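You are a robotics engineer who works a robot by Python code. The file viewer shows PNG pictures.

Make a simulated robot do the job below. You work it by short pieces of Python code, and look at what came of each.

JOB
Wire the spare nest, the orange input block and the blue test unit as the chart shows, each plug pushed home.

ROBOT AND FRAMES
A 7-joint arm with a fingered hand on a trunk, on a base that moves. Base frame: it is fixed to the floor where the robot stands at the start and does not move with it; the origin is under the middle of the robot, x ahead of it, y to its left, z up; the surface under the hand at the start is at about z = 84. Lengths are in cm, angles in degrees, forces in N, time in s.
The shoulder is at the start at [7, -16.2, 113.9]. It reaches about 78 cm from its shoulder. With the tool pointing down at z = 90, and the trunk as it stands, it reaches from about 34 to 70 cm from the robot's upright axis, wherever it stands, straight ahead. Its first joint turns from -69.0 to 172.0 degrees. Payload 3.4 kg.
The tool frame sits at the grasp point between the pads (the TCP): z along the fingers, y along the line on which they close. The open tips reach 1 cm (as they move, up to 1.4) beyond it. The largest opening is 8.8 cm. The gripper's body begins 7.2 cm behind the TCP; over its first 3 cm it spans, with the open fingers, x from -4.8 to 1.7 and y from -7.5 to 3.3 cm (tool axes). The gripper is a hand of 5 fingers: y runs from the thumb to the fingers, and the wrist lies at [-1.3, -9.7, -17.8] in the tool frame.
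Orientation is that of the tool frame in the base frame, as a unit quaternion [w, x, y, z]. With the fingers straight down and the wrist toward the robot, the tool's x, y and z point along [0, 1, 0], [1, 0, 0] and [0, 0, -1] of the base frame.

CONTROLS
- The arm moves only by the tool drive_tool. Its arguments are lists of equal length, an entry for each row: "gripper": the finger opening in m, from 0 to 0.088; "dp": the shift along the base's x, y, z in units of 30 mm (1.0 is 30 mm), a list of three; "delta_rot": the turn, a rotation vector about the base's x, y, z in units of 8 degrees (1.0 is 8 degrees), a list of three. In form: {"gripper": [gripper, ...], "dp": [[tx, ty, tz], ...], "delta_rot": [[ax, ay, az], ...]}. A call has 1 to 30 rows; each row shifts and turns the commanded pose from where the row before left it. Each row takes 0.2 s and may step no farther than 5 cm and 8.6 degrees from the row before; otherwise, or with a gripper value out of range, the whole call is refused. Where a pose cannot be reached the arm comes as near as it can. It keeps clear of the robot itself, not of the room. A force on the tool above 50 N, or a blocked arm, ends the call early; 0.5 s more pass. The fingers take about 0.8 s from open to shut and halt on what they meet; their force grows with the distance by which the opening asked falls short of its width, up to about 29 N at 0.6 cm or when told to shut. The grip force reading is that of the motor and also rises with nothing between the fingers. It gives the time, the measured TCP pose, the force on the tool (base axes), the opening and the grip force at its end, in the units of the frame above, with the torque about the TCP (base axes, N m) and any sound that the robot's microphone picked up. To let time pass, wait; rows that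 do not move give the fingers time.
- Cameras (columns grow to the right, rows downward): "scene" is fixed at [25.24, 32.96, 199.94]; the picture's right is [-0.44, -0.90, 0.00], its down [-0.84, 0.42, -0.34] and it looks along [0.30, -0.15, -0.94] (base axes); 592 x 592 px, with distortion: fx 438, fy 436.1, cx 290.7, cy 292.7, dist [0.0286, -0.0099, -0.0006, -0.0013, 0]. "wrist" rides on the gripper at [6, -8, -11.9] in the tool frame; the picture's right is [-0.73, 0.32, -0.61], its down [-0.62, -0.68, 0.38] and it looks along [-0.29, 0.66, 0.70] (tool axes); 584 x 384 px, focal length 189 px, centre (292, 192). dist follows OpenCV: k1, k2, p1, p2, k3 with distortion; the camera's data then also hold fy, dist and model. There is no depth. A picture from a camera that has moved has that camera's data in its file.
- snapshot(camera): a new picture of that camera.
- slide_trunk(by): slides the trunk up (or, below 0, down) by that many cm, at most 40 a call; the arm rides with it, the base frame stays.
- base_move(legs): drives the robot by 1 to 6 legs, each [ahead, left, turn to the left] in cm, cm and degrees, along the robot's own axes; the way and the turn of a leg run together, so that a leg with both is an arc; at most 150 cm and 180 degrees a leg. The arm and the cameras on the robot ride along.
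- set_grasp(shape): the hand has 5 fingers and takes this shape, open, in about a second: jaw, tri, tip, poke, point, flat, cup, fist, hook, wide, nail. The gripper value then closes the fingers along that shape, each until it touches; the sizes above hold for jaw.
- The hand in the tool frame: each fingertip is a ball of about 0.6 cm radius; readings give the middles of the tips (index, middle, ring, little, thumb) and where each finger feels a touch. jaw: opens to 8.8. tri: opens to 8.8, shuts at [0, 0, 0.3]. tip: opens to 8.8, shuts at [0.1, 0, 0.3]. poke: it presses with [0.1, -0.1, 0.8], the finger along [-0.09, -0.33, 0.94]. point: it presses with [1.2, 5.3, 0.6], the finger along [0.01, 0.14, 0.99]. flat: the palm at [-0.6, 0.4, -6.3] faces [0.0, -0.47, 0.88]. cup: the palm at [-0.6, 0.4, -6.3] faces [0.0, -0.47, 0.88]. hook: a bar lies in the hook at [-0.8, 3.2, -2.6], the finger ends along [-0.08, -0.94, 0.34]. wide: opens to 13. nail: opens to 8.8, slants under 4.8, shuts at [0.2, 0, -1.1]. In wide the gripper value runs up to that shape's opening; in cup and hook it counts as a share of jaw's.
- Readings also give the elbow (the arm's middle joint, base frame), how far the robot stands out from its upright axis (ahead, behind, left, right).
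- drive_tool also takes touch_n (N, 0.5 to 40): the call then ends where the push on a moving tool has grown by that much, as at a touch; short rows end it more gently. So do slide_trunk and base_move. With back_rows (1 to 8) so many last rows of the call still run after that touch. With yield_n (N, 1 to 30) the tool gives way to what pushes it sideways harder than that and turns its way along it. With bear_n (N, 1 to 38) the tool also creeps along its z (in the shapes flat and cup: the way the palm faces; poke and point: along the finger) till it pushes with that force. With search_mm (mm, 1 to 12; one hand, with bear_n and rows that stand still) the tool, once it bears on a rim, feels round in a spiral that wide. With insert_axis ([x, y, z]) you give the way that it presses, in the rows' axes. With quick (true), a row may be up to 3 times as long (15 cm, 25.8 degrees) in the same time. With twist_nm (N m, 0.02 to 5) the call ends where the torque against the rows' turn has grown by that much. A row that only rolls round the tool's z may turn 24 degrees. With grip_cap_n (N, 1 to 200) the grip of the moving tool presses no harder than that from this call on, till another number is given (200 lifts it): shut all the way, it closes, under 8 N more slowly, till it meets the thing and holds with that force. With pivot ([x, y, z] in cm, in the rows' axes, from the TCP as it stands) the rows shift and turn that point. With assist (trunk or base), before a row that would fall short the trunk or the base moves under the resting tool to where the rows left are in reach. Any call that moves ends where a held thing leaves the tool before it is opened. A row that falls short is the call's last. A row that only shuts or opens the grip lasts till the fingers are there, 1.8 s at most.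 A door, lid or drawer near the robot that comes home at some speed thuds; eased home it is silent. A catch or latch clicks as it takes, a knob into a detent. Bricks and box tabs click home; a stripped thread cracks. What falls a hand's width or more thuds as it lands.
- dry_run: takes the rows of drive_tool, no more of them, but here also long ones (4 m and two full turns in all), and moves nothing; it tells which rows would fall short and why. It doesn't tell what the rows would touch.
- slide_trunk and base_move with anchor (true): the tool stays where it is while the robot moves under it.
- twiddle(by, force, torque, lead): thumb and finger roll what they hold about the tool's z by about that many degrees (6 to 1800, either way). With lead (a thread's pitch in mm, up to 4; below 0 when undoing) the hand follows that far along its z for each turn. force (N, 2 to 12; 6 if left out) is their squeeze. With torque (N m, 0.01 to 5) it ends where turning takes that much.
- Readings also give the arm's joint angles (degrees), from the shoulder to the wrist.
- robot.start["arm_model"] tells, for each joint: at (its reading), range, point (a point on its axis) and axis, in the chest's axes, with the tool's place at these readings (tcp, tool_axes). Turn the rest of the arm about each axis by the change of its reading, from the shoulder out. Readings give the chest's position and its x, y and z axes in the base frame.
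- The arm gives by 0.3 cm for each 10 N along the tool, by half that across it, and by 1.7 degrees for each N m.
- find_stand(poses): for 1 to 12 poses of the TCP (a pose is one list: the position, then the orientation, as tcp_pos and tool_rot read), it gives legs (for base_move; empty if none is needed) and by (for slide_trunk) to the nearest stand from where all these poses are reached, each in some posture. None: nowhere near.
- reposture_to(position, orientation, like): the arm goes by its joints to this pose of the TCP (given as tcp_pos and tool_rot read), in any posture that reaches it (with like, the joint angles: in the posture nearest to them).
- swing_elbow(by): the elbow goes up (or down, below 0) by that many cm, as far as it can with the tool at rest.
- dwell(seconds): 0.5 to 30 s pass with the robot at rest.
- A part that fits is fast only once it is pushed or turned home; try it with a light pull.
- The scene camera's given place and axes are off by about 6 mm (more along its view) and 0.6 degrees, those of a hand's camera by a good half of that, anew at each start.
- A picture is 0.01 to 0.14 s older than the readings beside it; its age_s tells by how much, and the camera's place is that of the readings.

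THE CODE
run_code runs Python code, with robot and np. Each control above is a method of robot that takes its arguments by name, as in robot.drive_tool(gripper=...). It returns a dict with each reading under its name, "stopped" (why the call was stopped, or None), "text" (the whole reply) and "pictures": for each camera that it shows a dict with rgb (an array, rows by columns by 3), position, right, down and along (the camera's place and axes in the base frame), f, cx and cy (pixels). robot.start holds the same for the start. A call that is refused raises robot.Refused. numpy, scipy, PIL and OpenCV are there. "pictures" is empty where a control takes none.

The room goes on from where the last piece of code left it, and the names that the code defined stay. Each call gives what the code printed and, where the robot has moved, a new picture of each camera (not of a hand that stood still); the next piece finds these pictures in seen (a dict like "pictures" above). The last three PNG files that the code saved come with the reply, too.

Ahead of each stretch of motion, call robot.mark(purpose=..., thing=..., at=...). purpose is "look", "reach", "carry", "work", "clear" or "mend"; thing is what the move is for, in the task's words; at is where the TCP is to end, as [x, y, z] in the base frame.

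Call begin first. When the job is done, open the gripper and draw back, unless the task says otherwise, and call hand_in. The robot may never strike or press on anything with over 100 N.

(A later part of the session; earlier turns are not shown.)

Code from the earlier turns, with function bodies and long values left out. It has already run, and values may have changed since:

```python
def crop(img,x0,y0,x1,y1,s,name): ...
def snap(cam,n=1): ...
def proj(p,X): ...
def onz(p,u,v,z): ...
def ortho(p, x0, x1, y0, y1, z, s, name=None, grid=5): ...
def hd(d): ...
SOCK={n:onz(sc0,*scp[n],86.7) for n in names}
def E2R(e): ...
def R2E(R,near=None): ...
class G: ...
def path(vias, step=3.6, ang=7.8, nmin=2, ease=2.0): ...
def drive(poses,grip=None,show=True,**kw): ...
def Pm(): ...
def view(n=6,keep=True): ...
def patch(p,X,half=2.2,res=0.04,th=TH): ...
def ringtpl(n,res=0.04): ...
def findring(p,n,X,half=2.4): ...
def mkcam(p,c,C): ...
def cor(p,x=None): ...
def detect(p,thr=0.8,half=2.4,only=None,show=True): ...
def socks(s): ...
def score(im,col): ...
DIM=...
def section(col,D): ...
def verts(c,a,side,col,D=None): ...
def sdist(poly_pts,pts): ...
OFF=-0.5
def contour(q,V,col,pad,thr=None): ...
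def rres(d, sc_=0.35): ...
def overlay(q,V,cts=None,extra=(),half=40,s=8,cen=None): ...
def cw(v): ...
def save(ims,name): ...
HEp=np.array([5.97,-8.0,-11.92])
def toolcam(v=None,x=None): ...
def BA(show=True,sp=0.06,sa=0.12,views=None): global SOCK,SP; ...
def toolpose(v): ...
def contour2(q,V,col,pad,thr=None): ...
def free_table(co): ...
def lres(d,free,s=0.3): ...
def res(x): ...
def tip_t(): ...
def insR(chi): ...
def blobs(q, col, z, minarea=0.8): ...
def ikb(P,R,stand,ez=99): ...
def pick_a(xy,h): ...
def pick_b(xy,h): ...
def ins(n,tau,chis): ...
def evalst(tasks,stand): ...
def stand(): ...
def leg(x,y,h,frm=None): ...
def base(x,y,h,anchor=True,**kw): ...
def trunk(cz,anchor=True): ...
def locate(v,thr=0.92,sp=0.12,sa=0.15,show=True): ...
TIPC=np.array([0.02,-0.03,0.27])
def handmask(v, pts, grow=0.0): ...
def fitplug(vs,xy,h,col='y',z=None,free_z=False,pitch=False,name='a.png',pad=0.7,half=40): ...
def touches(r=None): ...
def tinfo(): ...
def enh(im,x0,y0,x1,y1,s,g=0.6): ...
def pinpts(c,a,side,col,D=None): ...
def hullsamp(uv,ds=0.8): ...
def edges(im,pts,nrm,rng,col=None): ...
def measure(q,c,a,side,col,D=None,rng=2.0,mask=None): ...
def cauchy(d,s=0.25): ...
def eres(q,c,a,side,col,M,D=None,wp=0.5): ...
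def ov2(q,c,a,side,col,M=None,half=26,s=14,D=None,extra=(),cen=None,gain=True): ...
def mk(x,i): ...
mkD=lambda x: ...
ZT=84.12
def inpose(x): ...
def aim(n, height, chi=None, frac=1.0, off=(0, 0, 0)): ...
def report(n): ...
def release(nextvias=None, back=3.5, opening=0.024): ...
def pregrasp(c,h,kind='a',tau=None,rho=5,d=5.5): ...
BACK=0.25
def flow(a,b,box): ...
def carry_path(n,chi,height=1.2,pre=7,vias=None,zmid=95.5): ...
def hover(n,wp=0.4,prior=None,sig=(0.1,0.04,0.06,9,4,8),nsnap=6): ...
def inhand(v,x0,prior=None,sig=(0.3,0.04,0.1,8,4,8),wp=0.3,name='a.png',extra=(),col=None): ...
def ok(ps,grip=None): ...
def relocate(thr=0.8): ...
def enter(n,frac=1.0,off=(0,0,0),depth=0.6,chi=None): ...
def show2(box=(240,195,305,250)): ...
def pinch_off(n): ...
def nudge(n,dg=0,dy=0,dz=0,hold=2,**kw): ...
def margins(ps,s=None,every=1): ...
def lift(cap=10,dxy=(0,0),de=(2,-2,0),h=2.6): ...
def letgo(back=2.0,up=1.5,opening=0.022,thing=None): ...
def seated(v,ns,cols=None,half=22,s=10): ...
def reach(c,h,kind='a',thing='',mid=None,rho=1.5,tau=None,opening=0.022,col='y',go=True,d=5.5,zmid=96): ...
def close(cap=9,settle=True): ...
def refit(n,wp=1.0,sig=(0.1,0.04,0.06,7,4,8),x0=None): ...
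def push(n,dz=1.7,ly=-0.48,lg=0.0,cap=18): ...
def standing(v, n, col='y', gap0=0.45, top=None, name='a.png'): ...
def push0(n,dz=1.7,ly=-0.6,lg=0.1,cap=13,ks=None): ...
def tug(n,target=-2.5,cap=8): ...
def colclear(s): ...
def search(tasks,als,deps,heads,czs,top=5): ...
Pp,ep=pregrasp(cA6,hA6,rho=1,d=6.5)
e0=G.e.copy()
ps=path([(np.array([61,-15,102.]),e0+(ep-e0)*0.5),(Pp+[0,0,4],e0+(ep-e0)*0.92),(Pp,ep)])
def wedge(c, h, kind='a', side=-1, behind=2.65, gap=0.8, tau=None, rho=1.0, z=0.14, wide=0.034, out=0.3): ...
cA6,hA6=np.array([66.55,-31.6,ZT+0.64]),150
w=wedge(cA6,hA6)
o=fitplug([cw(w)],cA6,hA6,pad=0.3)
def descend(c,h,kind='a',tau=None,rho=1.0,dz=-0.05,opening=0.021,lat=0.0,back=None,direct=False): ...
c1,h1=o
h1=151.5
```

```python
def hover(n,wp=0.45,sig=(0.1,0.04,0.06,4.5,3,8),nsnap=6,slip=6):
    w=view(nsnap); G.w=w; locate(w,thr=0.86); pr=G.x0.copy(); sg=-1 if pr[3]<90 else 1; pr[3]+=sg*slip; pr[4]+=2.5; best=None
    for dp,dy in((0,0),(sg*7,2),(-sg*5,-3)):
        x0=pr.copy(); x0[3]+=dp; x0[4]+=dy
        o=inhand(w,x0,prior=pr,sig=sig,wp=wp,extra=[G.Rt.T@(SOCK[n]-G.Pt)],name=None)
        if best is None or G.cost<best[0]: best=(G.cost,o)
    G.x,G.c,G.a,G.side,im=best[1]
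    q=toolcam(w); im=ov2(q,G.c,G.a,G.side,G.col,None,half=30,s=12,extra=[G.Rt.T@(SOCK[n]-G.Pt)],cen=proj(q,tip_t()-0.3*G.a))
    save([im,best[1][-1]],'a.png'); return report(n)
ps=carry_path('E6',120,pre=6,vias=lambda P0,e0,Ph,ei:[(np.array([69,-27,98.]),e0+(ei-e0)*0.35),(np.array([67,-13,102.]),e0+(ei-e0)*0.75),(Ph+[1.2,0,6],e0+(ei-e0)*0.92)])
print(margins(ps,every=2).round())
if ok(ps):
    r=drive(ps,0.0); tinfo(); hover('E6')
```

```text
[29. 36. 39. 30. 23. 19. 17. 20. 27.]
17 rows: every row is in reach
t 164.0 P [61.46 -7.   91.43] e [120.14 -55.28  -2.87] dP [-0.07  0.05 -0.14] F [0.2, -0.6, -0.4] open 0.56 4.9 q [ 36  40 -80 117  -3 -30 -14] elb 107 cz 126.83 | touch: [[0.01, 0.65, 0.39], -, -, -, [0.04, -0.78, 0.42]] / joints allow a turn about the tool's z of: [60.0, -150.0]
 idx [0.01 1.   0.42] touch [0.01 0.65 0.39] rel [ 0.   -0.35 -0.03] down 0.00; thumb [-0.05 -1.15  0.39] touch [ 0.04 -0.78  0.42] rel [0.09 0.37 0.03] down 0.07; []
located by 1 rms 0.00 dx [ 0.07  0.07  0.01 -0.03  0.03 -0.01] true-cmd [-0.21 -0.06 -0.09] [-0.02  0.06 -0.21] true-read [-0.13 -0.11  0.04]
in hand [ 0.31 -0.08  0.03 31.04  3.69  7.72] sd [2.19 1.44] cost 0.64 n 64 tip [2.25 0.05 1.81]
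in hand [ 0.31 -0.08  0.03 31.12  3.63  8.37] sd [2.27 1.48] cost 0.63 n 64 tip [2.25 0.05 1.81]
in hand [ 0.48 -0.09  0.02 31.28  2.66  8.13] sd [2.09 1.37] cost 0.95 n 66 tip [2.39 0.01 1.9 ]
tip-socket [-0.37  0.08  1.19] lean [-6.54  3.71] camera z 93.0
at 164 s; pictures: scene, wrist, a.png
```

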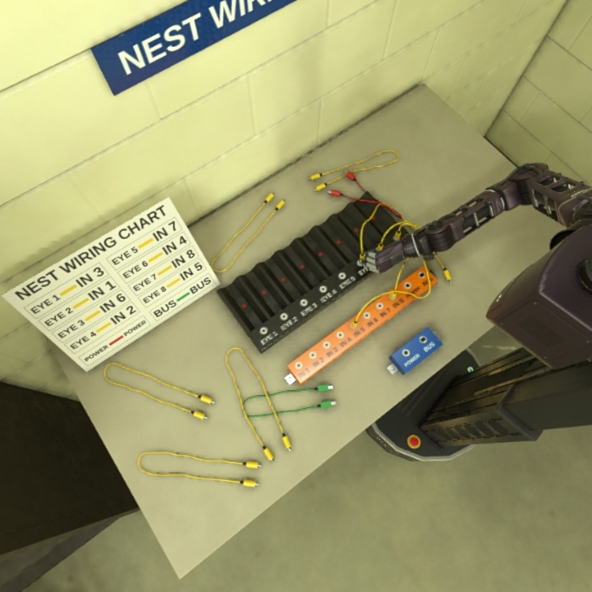

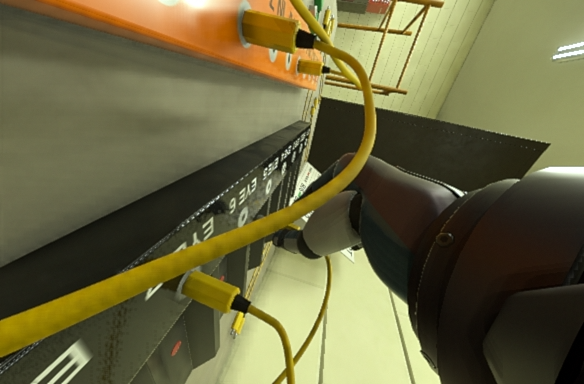

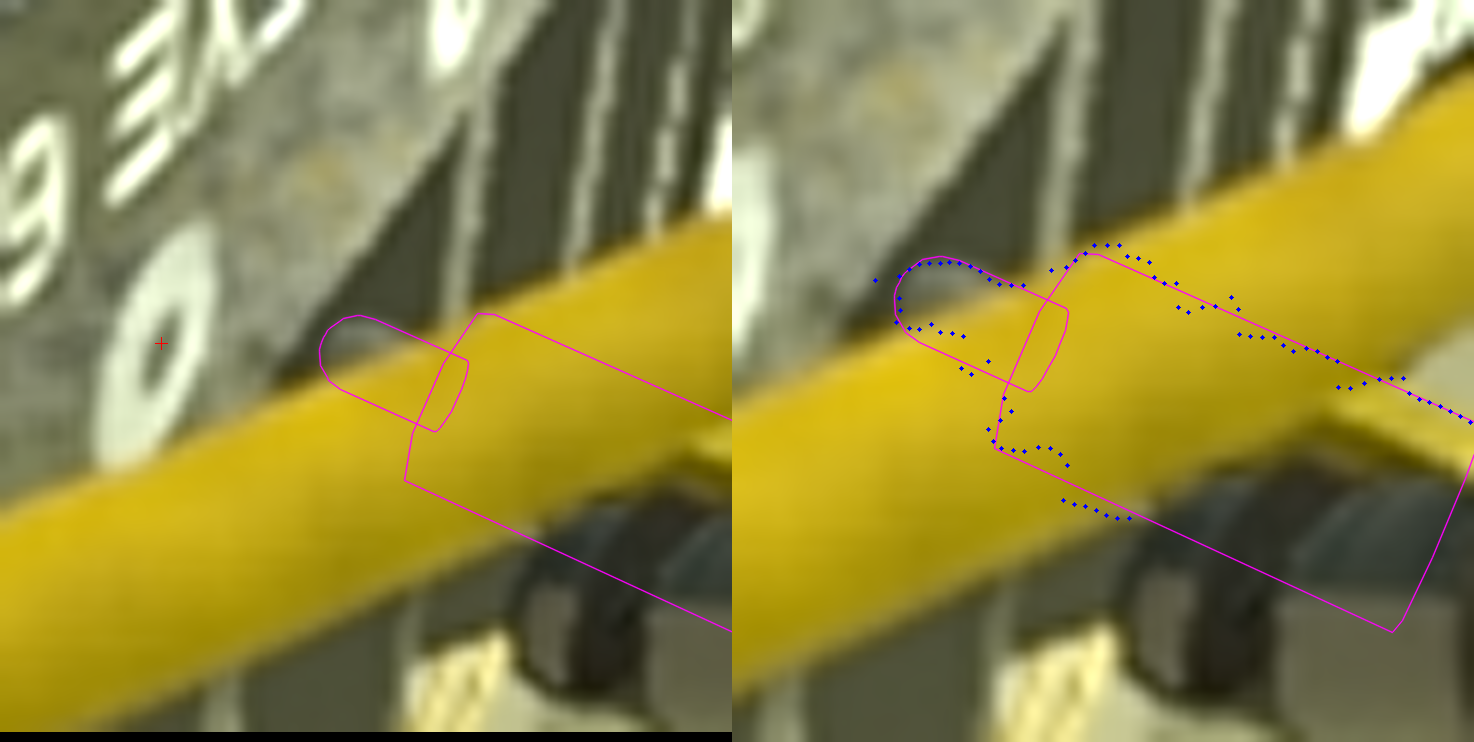

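```python
def approach(n,height=0.5,frac=0.7,chi=None):
    P1,e1=aim(n,height,frac=frac,chi=chi); print('camera',P1+E2R(e1)@HEp,e1)
    r=drive(path([(P1,e1)],step=0.5,ang=3.5),0.0); tinfo(); return hover(n)
approach('E6',0.55,0.7)
```

```text
camera [ 54.17 -20.52  92.49] [120.02 -57.78   1.88]
t 165.4 P [61.52 -6.98 90.93] e [120.14 -57.7    1.55] dP [-0.16  0.02  0.01] F [-0.2, 0.2, -0.8] open 0.53 4.4 q [ 37  39 -83 116  -7 -33 -14] elb 106 cz 126.88 | touch: [[0.04, 0.61, 0.4], -, -, -, [0.01, -0.73, 0.38]] / joints allow a turn about the tool's z of: [60.0, -150.0]
 idx [0.01 1.   0.42] touch [0.04 0.61 0.4 ] rel [ 0.03 -0.39 -0.02] down 0.00; thumb [-0.05 -1.15  0.39] touch [ 0.01 -0.73  0.38] rel [ 0.06  0.42 -0.01] down 0.06; []
located by 2 rms 0.04 dx [ 0.07  0.   -0.15  0.12  0.04 -0.03] true-cmd [-0.29 -0.13 -0.07] [ 0.23  0.16 -0.47] true-read [-0.13 -0.15 -0.07]
in hand [ 0.27 -0.03 -0.01 29.98  2.95 12.84] sd [2.3  1.37] cost 0.25 n 64 tip [2.26 0.07 1.71]
in hand [ 0.27 -0.03 -0.01 29.93  2.91 12.84] sd [2.3  1.43] cost 0.25 n 64 tip [2.26 0.06 1.71]
in hand [ 0.27 -0.04 -0.01 29.96  3.   12.85] sd [2.33 1.45] cost 0.24 n 64 tip [2.26 0.07 1.71]
tip-socket [-0.19 -0.09  0.62] lean [-2.89  0.16] camera z 92.4
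at 165 s; pictures: scene, wrist, a.png
```

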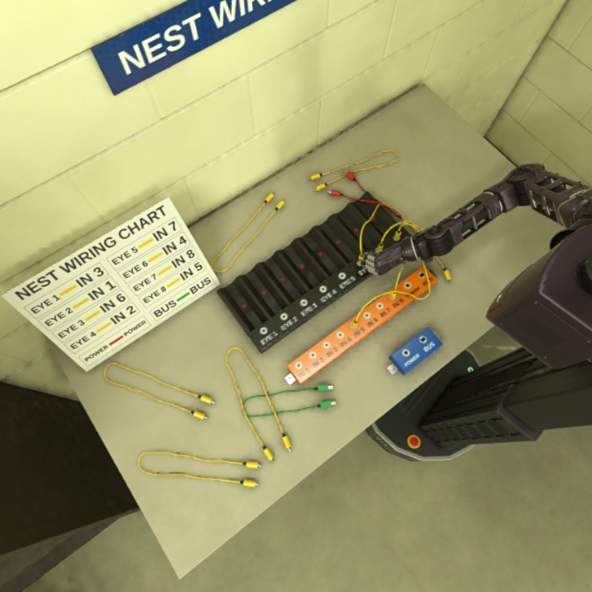

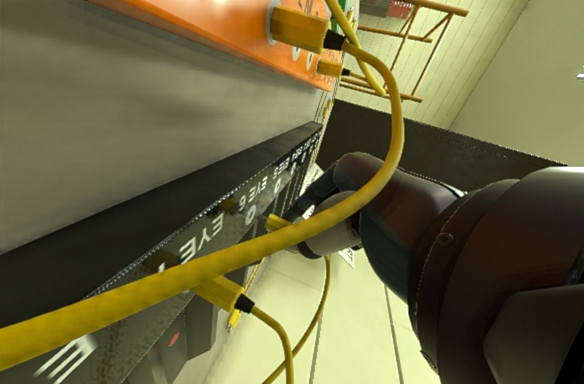

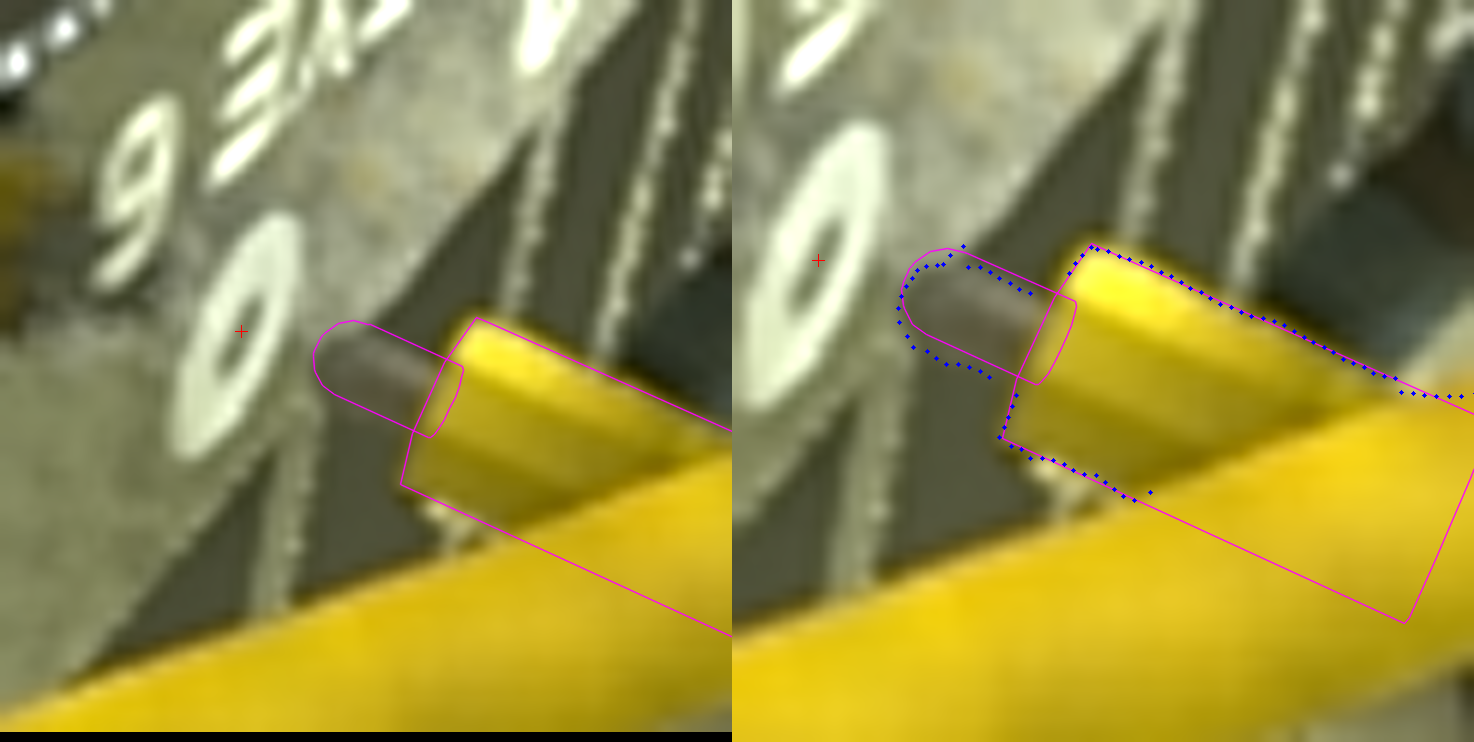

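```python
def push(n,dz=1.65,ly=-0.48,lg=0.12,cap=13):
    d=pinch_off(n); P1=G.P.copy(); y=hd(G.e[0]); g=hd(G.e[0]-90*np.sign(-G.e[1])); 
    pre=-np.clip(d@y,-.3,.3)*y+np.clip(-d@g,-0.1,0.25)*g*0.6; sh=ly*y+lg*g
    ks=[(0,0,.6),(0.04,0.05,1),(0.2,0.25,1),(0.45,0.45,1),(0.7,0.62,1),(0.88,0.78,1),(1,0.9,1),(1,1,1),(1,1,1)]
    r=drive([(P1-[0,0,dz*k]+sh*l+pre*m,G.R) for k,l,m in ks],0.0,grip_cap_n=cap); tinfo(); pinch_off(n)
    G.w2=view(2,keep=False); G.snap='snap' in r['text'] or 'click' in r['text']; return r
G.thing='third yellow lead, plug into EYE 6'
enter('E6',frac=0.5,off=0.04*hd(G.e[0])); save([enh(G.w2['rgb'],240,195,305,250,12,0.8)],'c.png')
if G.tipd[2]<-0.22: push('E6'); show2()
```

```text
tip-socket [-0.19 -0.09  0.62] lean [-2.89  0.16] camera z 92.4
t 167.7 P [61.55 -6.75 89.99] e [120.2  -58.84   2.45] dP [0. 0. 0.] F [0.2, -0.9, 0.7] open 0.53 4.2 q [ 35  38 -82 115 -10 -32 -15] elb 106 cz 126.88 | touch: [[-0.02, 0.65, 0.46], -, -, -, [-0.05, -0.77, 0.4]] / joints allow a turn about the tool's z of: [60.0, -140.0] / stopped in row 9: the force on the tool changed by as much as was asked; the commanded pose now lies on the row's line, as far along as the tool got
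STOPPED: stopped in row 9: the force on the tool changed by as much as was asked; the commanded pose now lies on the row's line, as far along as the tool got
 idx [0.01 1.   0.42] touch [-0.02  0.65  0.46] rel [-0.03 -0.35  0.04] down -0.02; thumb [ 0.01 -1.05  0.33] touch [-0.05 -0.77  0.4 ] rel [-0.06  0.28  0.07] down -0.00; []
tip at [-0.08  0.13 -0.32]
pinch-socket: g 0.02 y 0.21 z 2.30 force g -0.3 y -0.9 z 0.7
t 169.7 P [61.8  -7.14 89.16] e [120.34 -59.58   1.91] dP [-0.19  0.15  0.82] F [-2.4, 0.6, 16.1] open 0.48 12.9 q [ 33  38 -81 112 -12 -29 -14] elb 105 cz 127.0 | touch: [[0.11, 0.85, 0.46], -, -, -, [-0.39, -0.47, 0.32]] / joints allow a turn about the tool's z of: [70.0, -140.0]
 idx [0.07 1.14 0.41] touch [0.11 0.85 0.46] rel [ 0.04 -0.29  0.05] down 0.05; thumb [-0.17 -0.85  0.25] touch [-0.39 -0.47  0.32] rel [-0.22  0.38  0.07] down -0.14; []
pinch-socket: g 0.04 y -0.08 z 1.54 force g -1.8 y 1.7 z 16.1
at 170 s; pictures: scene, wrist, c.png, b.png
```

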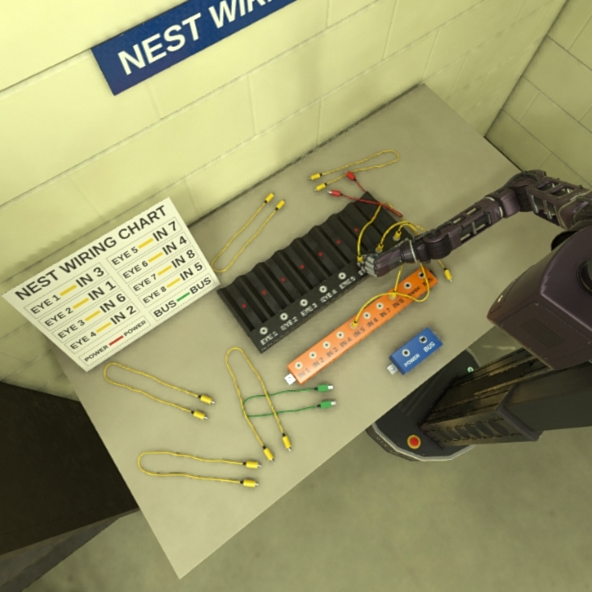

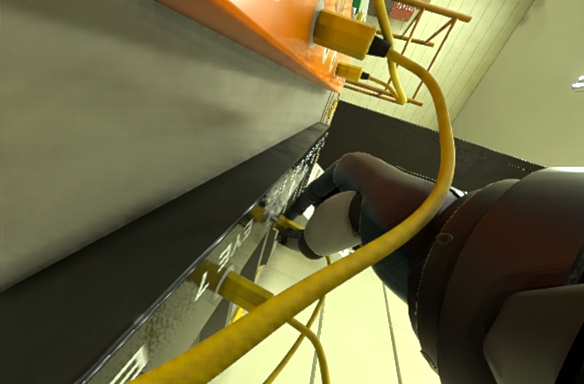

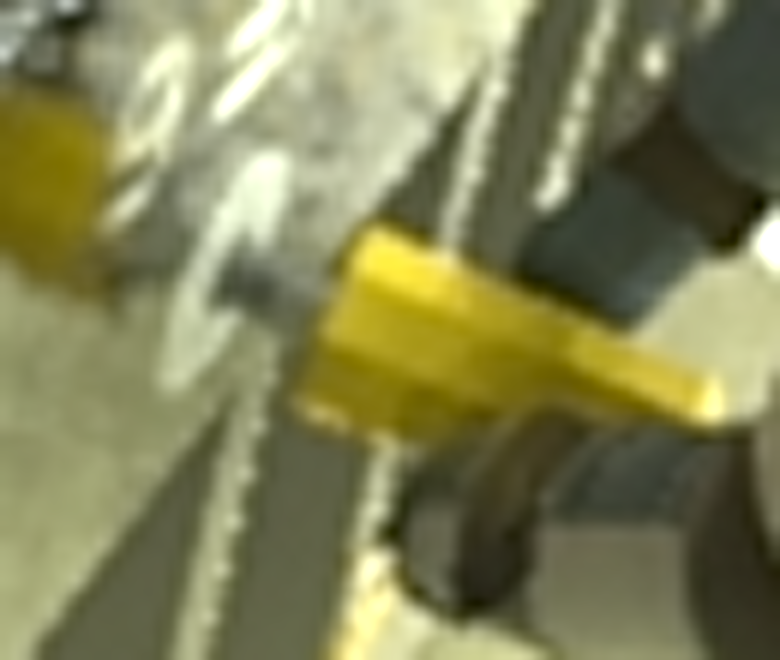

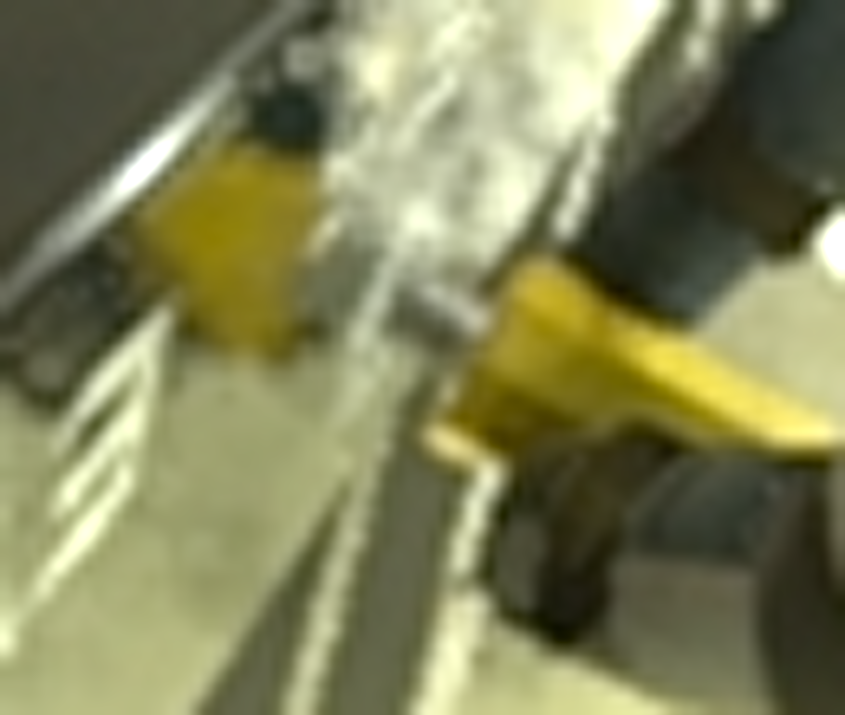

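```python
nudge('E6',dg=-0.22,dy=0.14,dz=0.0); show2()
sc=snap('scene',2); crop(sc['rgb'],340,235,400,295,14,'a.png')
```

```text
t 170.8 P [61.58 -7.18 89.08] e [120.22 -59.62   2.13] dP [-0.15  0.1   0.74] F [-0.6, 1.6, 13.1] open 0.53 13.5 q [ 33  38 -81 113 -12 -29 -14] elb 105 cz 126.98 | mean force: [-1.52, 2.13, 13.89] / touch: [[0.12, 0.81, 0.49], -, -, -, [-0.22, -0.48, 0.26]] / joints allow a turn about the tool's z of: [70.0, -140.0]
 idx [0.07 1.14 0.41] touch [0.12 0.81 0.49] rel [ 0.05 -0.33  0.08] down 0.07; thumb [-0.11 -0.81  0.24] touch [-0.22 -0.48  0.26] rel [-0.11  0.33  0.02] down -0.07; []
pinch-socket: g -0.19 y 0.02 z 1.44 force g -0.2 y 2.6 z 13.9
at 171 s; pictures: scene, wrist, b.png, a.png
```

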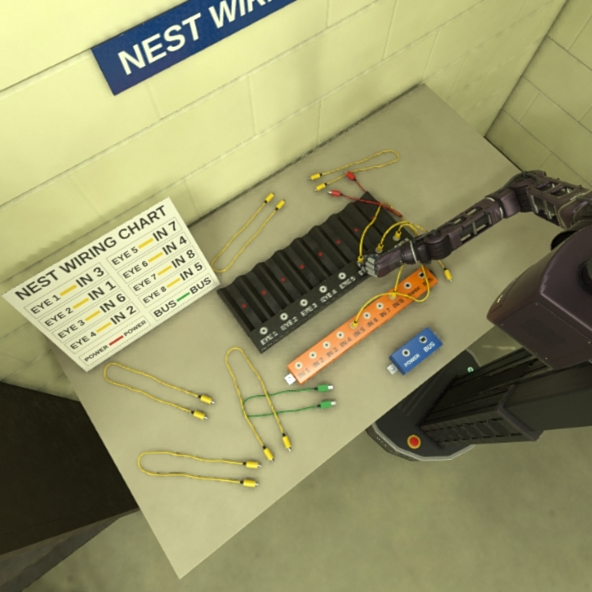

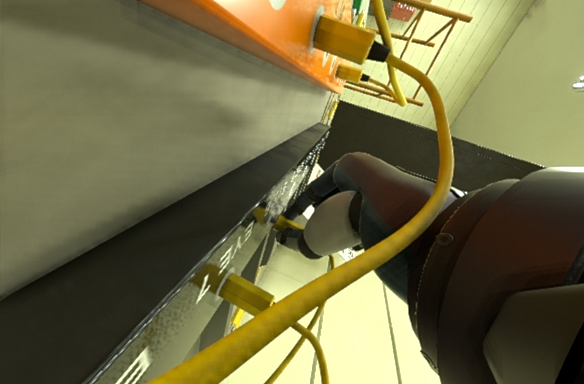

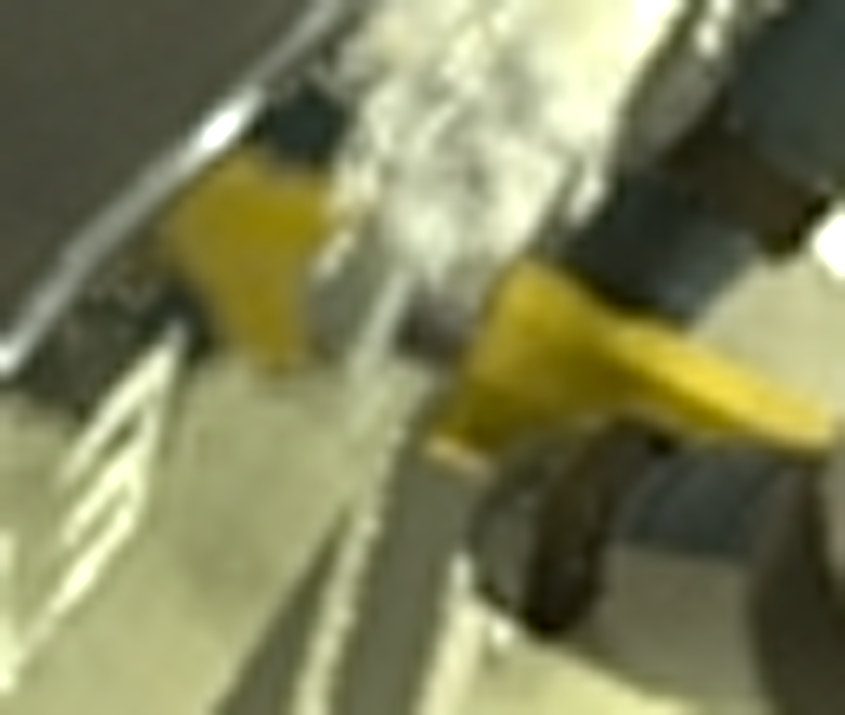

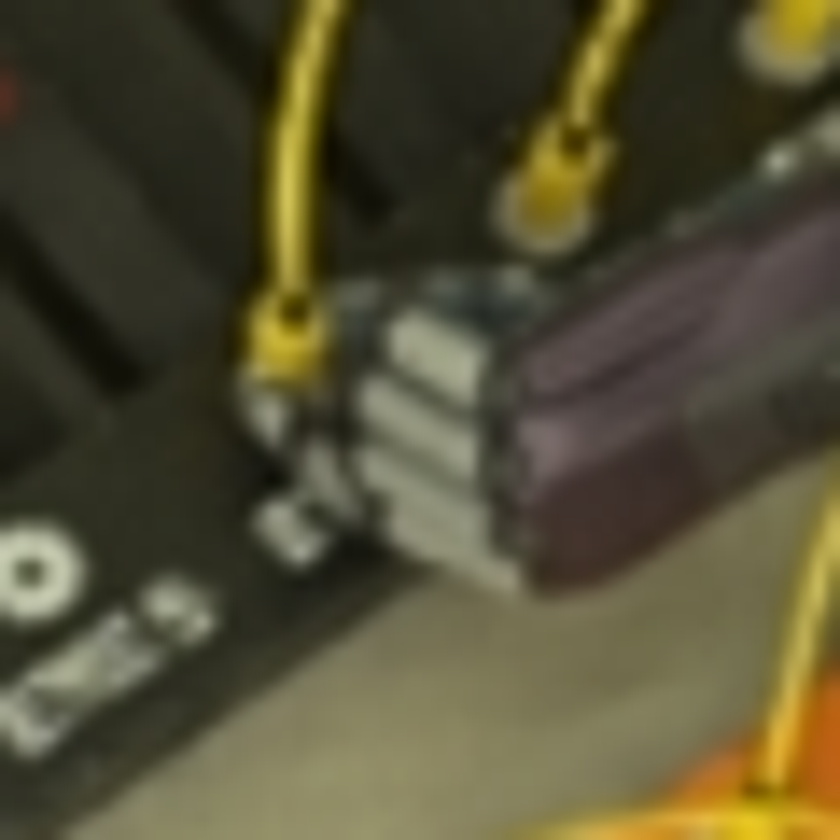

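```python
qs=cor(sc)
def toplean(n,uv,hgt,qs):
    X=onz(qs,uv[0]-OFF,uv[1]-OFF,SOCK[n][2]+hgt); d=X-SOCK[n]; chi=G.e[0]
    print(n,'top offset',d[:2],'g %.2f y %.2f'%(d@hd(chi-90),d@hd(chi)),'deg',np.degrees(np.array([d@hd(chi-90),d@hd(chi)])/(hgt+0.3))); return d
toplean('E6',(340+293.5/14-.5,235+309.5/14-.5),3.55,qs); toplean('E7',(340+576/14-.5,235+141/14-.5),3.15,qs)
print((proj(qs,SOCK['E5'])+OFF-[340,235]+.5)*14,(proj(qs,SOCK['E7'])+OFF-[340,235]+.5)*14)
w=view(4); locate(w,thr=0.86); xs,_=standing(w,'E6',gap0=0.5,top=(qs,np.array([340+293.5/14-.5,235+309.5/14-.5])))
```

```text
E6 top offset [0.34 0.32] g 0.46 y 0.11 deg [6.8  1.62]
E7 top offset [ 0.03 -0.08] g -0.01 y -0.08 deg [-0.24 -1.37]
[ 30.02 572.67] [543.41 212.79]
located by 0 rms 0.00 dx [0. 0. 0. 0. 0. 0.] true-cmd [-0.18 -0.01  0.6 ] [ 0.09 -0.64 -0.42] true-read [-0.03 -0.12 -0.14]
gap 0.30 lean x 6.6 y 3.7 roll -16.8 [-0.04  0.03] [0.02 0.64 0.92 7.01]
at 171 s; pictures: a.png
```

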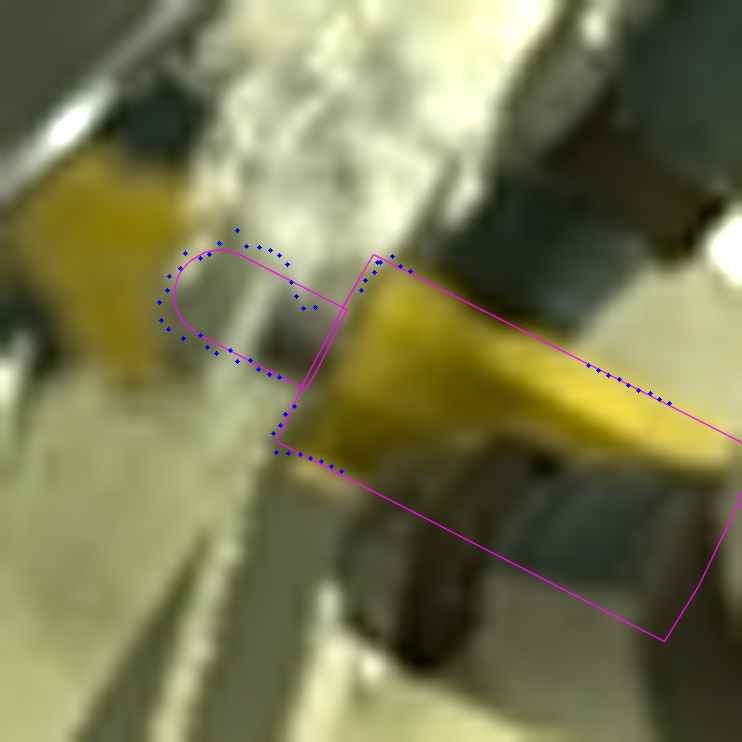

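```python
def repinch(n,top,hgt,zp=2.2,deep=0.1,cap=13):
    # top: offset of the plug's top (at height hgt) from the socket
    g=G.Rt[:,2]*[1,1,0]; g/=np.linalg.norm(g); P1=G.P.copy(); Pa=Pm()+[0,0,0.12]+G.free
    axis=SOCK[n]+np.r_[np.asarray(top)[:2]*(zp+0.3)/(hgt+0.3),zp]; tgt=axis+deep*g-G.Rt@np.array([0.04,-0.06,0.28])-G.bias+G.free; print(tgt-Pa)
    rws=[(P1+Pa)/2,Pa,Pa,Pa+(tgt-Pa)*0.5,tgt,tgt,tgt]
    r=drive([(p,G.R) for p in rws],[0,0,0.018,0.018,0.018,0.018,0.0],grip_cap_n=cap); tinfo(); d=pinch_off(n); G.w2=view(2,keep=False); return d
G.free=np.array([0.1,0.0,0.0]); G.bias=np.array([-0.1,-0.12,-0.06])
robot.mark(purpose='mend',thing=G.thing,at=(SOCK['E6']+[0,0,2.4]).tolist())
repinch('E6',(0.34,0.32),3.55); show2()
sc=snap('scene',2); crop(sc['rgb'],340,235,400,295,14,'a.png')
```

```text
[0.38 0.58 0.65]
t 174.1 P [62.23 -6.55 89.84] e [120.19 -58.94   2.47] dP [ 0.17  0.05 -0.01] F [0.6, 0.4, 0.2] open 0.89 5.6 q [ 36  38 -82 113  -9 -31 -15] elb 106 cz 126.91 | mean force: [0.23, 0.16, 0.17] / touch: [[0.27, 0.48, -0.09], -, -, -, [0.27, -0.6, -0.18]] / joints allow a turn about the tool's z of: [70.0, -140.0]
 idx [0.13 0.62 0.24] touch [ 0.27  0.48 -0.09] rel [ 0.14 -0.14 -0.33] down -0.06; thumb [ 0.05 -1.03  0.18] touch [ 0.27 -0.6  -0.18] rel [ 0.22  0.43 -0.36] down 0.02; []
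pinch-socket: g 0.57 y -0.13 z 2.19 force g 0.3 y 0.0 z 0.2
at 174 s; pictures: scene, wrist, b.png, a.png
```

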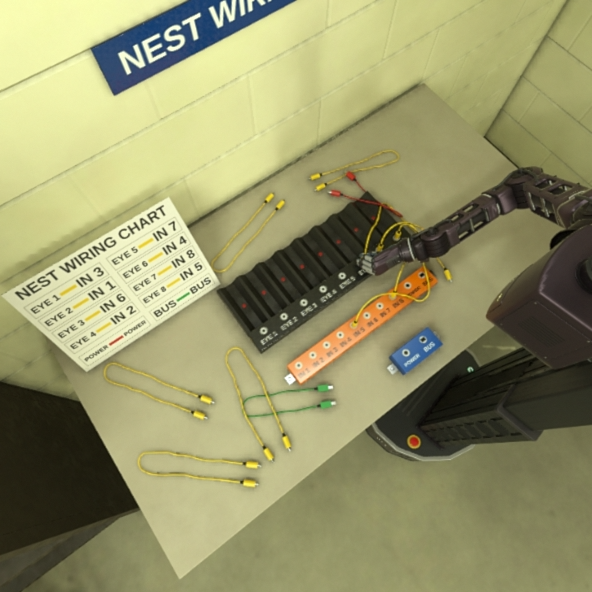

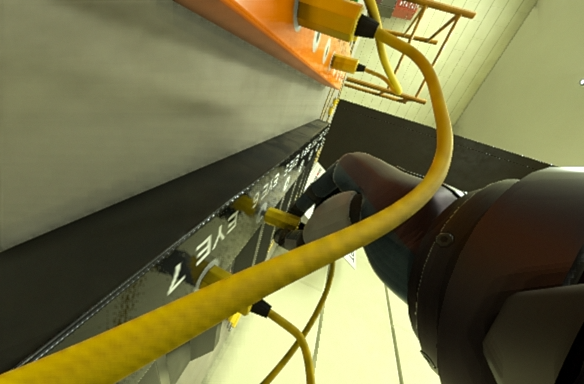

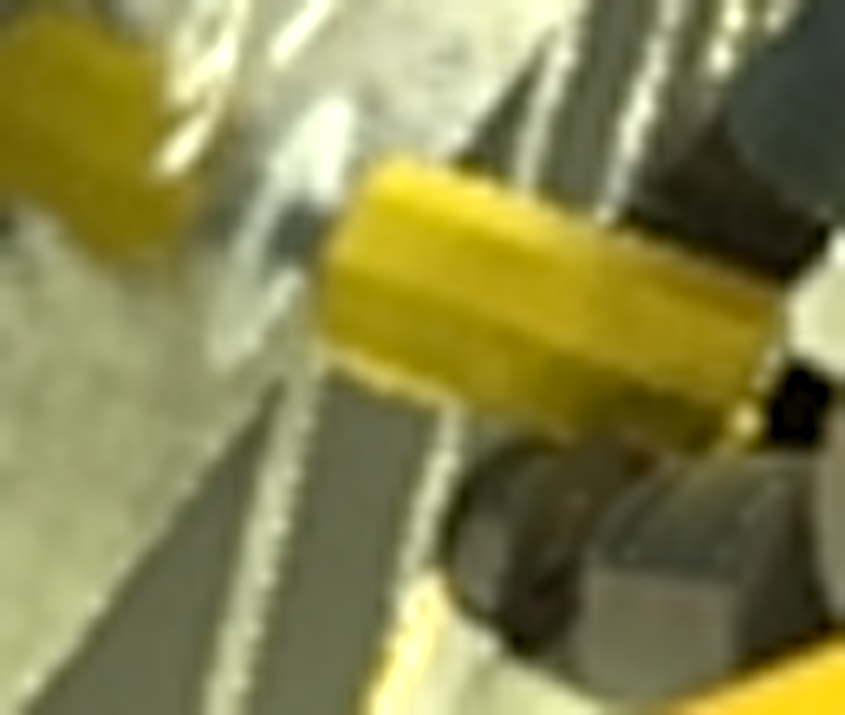

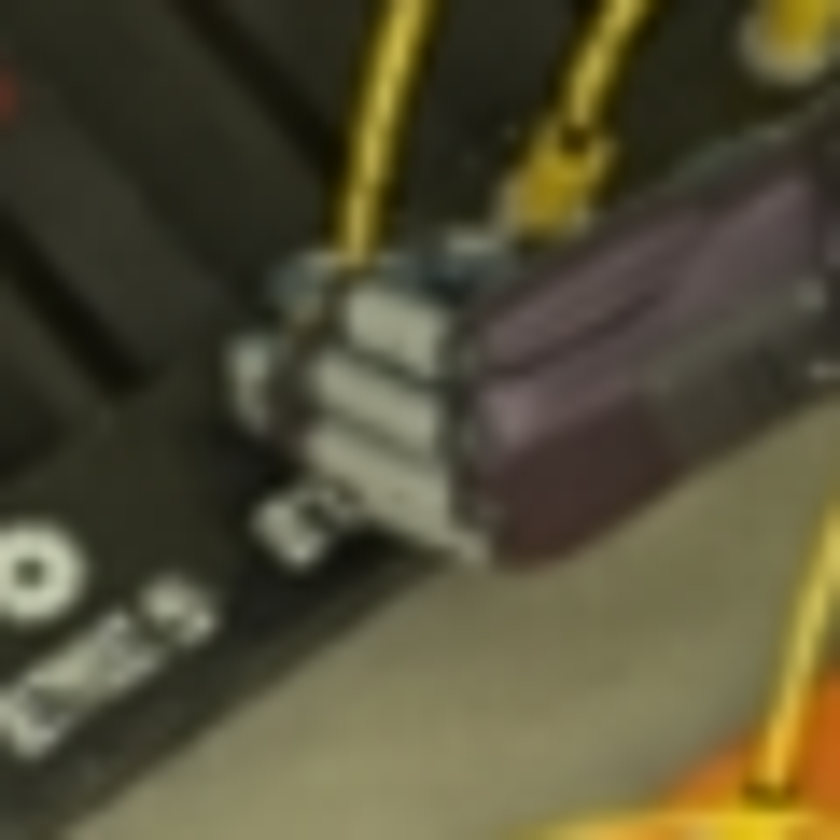

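```python
w=view(5); G.w=w; locate(w,thr=0.86); print(list(w['obs']))
xs,(cs_,as_,_)=standing(w,'E6',gap0=0.45)
g=hd(G.e[0]-90); y=hd(G.e[0]); lean=np.r_[np.tan(np.radians(xs[1:3])),0]; print('lean g %.1f y %.1f'%(np.degrees(lean@g),np.degrees(lean@y)))
tm=np.mean([G.r['touch'][0],G.r['touch'][4]],0); d=G.Pt+G.Rt@tm-SOCK['E6']; print('touch mid g %.2f y %.2f z %.2f'%(d@g,d@y,d[2]))
```

```text
located by 0 rms 0.00 dx [0. 0. 0. 0. 0. 0.] true-cmd [ 0.06  0.07 -0.19] [-0.11  0.02 -0.05] true-read [-0.11  0.01 -0.19]
[]
gap 0.43 lean x -6.5 y -2.2 roll 7.3 [-0.02 -0.  ] [0.04 1.52 2.99 5.98]
lean g -6.8 y 1.4
touch mid g 0.24 y 0.09 z 2.08
at 174 s; pictures: a.png
```

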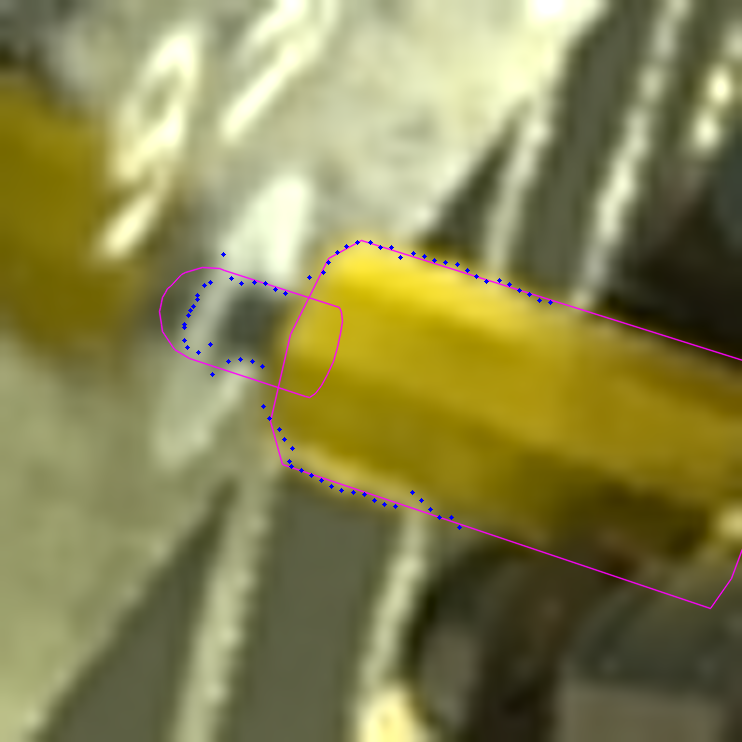

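```python
G.bias=np.array([-0.11,-0.06,-0.1]); d=pinch_off('E6'); P1=G.P.copy(); tgt=P1-(d@g-0.05)*g-(d@y)*y*0.5
r=drive([(P1,G.R),(P1+(tgt-P1)*0.5,G.R),(tgt,G.R),(tgt,G.R)],0.018); pinch_off('E6')
w=view(5); G.w=w; locate(w,thr=0.86)
xs,(cs_,as_,_)=standing(w,'E6',gap0=0.45,name='b.png'); lean=np.r_[np.tan(np.radians(xs[1:3])),0]; print('lean g %.1f y %.1f'%(np.degrees(lean@g),np.degrees(lean@y)))
sc=snap('scene',2); crop(sc['rgb'],340,235,400,295,14,'a.png')
```

```text
pinch-socket: g 0.59 y -0.07 z 2.15 force g 0.3 y 0.0 z 0.2
t 176.1 P [61.8  -6.92 89.74] e [120.19 -58.94   2.47] dP [ 0.23 -0.08 -0.11] F [-0.7, -1.1, -0.4] open 1.87 0.1 q [ 35  38 -82 114 -10 -32 -15] elb 106 cz 126.91 | joints allow a turn about the tool's z of: [70.0, -140.0]
pinch-socket: g 0.15 y -0.05 z 2.04 force g -1.2 y -0.6 z -0.4
located by 0 rms 0.00 dx [0. 0. 0. 0. 0. 0.] true-cmd [ 0.15 -0.06 -0.1 ] [-0.07  0.   -0.12] true-read [-0.08  0.02  0.01]
gap 0.42 lean x -5.4 y -7.1 roll 5.9 [ 0.02 -0.02] [0.03 1.2  2.08 7.56]
lean g -8.2 y -3.5
at 176 s; pictures: scene, wrist, b.png, a.png
```

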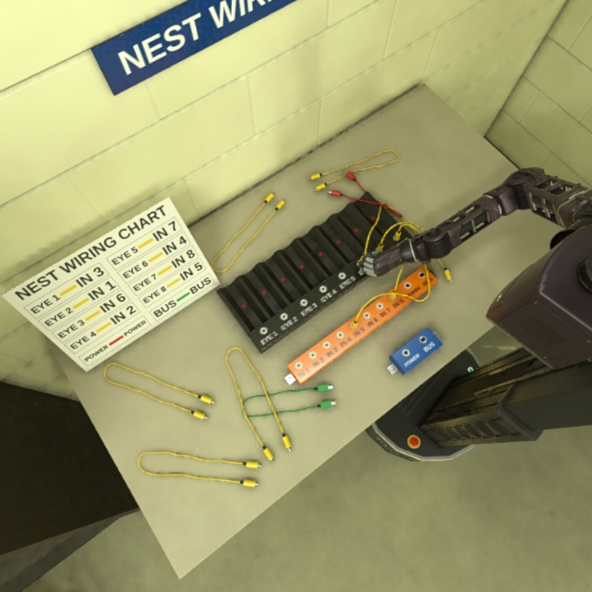

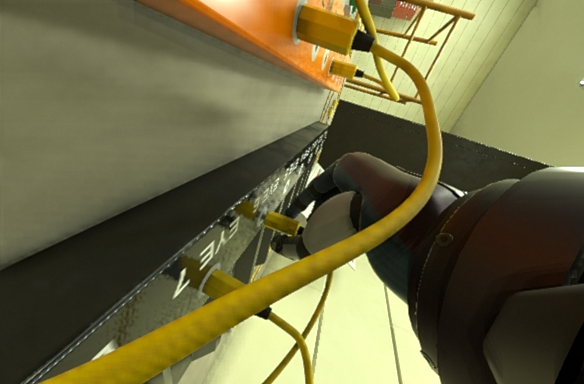

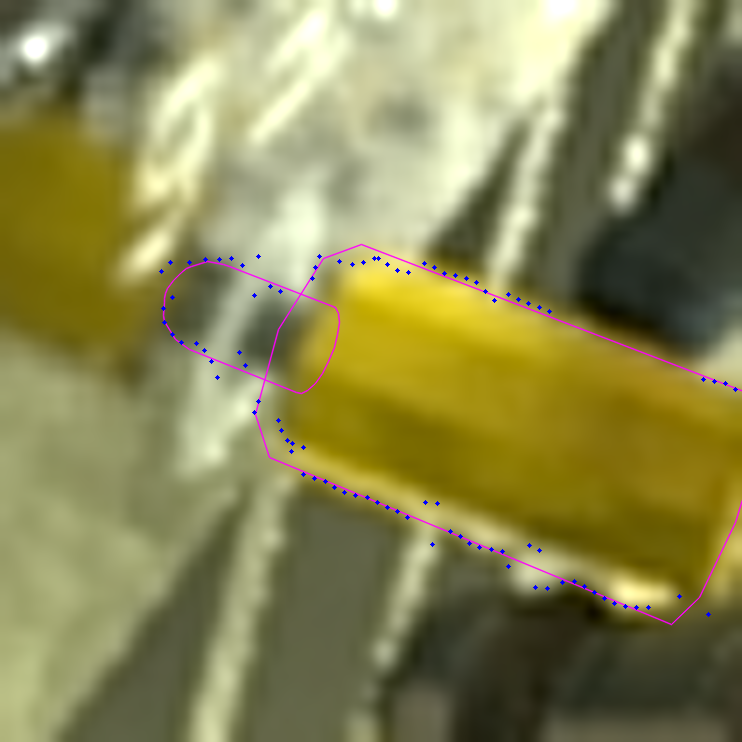

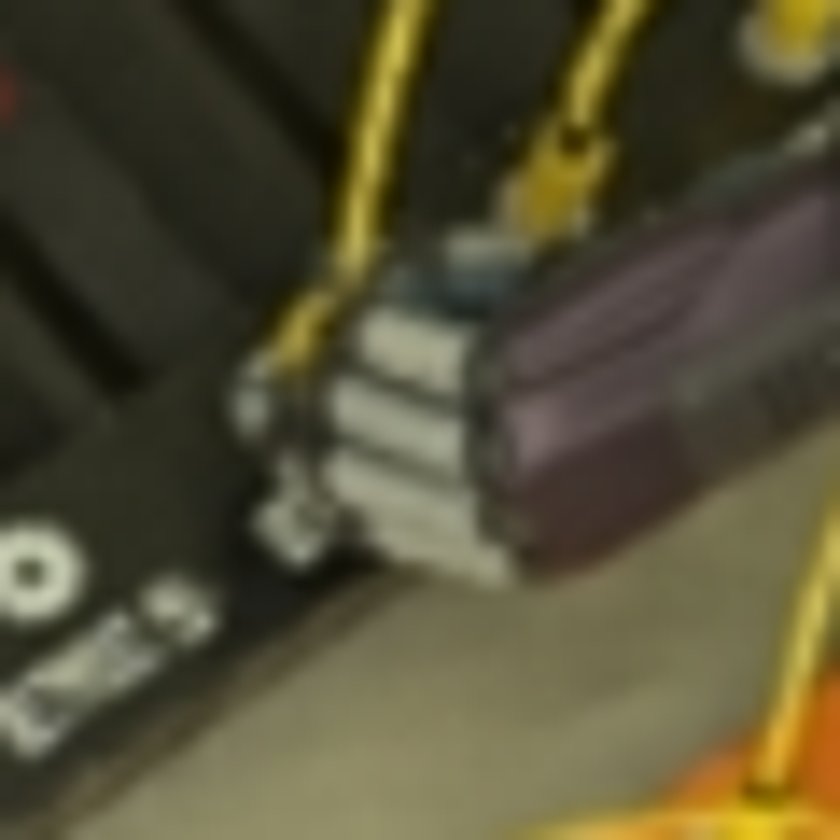

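```python
import inspect
print(G.P,G.e,Pm(),G.bias,G.free, DIM)
```

```text
[61.57 -6.84 89.85] [120.2  -58.84   2.45] [61.8  -6.92 89.74] [-0.11 -0.06 -0.1 ] [0.1 0.  0. ] {'y': {'L': 2.65, 'W': 1.28, 'H': 1.28, 'pin': 1.03, 'pr': 0.28}, 'r': {'L': 2.8, 'W': 1.5, 'H': 1.5, 'pin': 1.0, 'pr': 0.35}, 'g': {'L': 2.6, 'W': 1.7, 'H': 1.3, 'pin': 1.2, 'pr': 0.5}}
at 176 s; pictures: none, as the robot has not moved
```

```python
w=view(4,keep=False); G.w=w
sc=snap('scene',4)
print(w.keys(), sc.keys())
from PIL import Image
Image.fromarray(np.clip(w['rgb'],0,255).astype(np.uint8)).resize((1168,768),Image.LANCZOS).save('a.png')
Image.fromarray(np.clip(sc['rgb'],0,255).astype(np.uint8)).resize((1184,1184),Image.LANCZOS).save('b.png')
pinch_off('E6'); tinfo()
```

```text
dict_keys(['position', 'right', 'down', 'along', 'f', 'cx', 'cy', 'age_s', 'rgb', 'sd', 'P', 'R', 'tips', 't']) dict_keys(['position', 'right', 'down', 'along', 'f', 'cx', 'cy', 'fy', 'dist', 'model', 'age_s', 'rgb', 'sd'])
pinch-socket: g 0.15 y -0.05 z 2.04 force g -1.2 y -0.6 z -0.4
 idx [0.11 1.44 0.3 ] thumb [-0.05 -1.6   0.31] []
at 176 s; pictures: a.png, b.png
```

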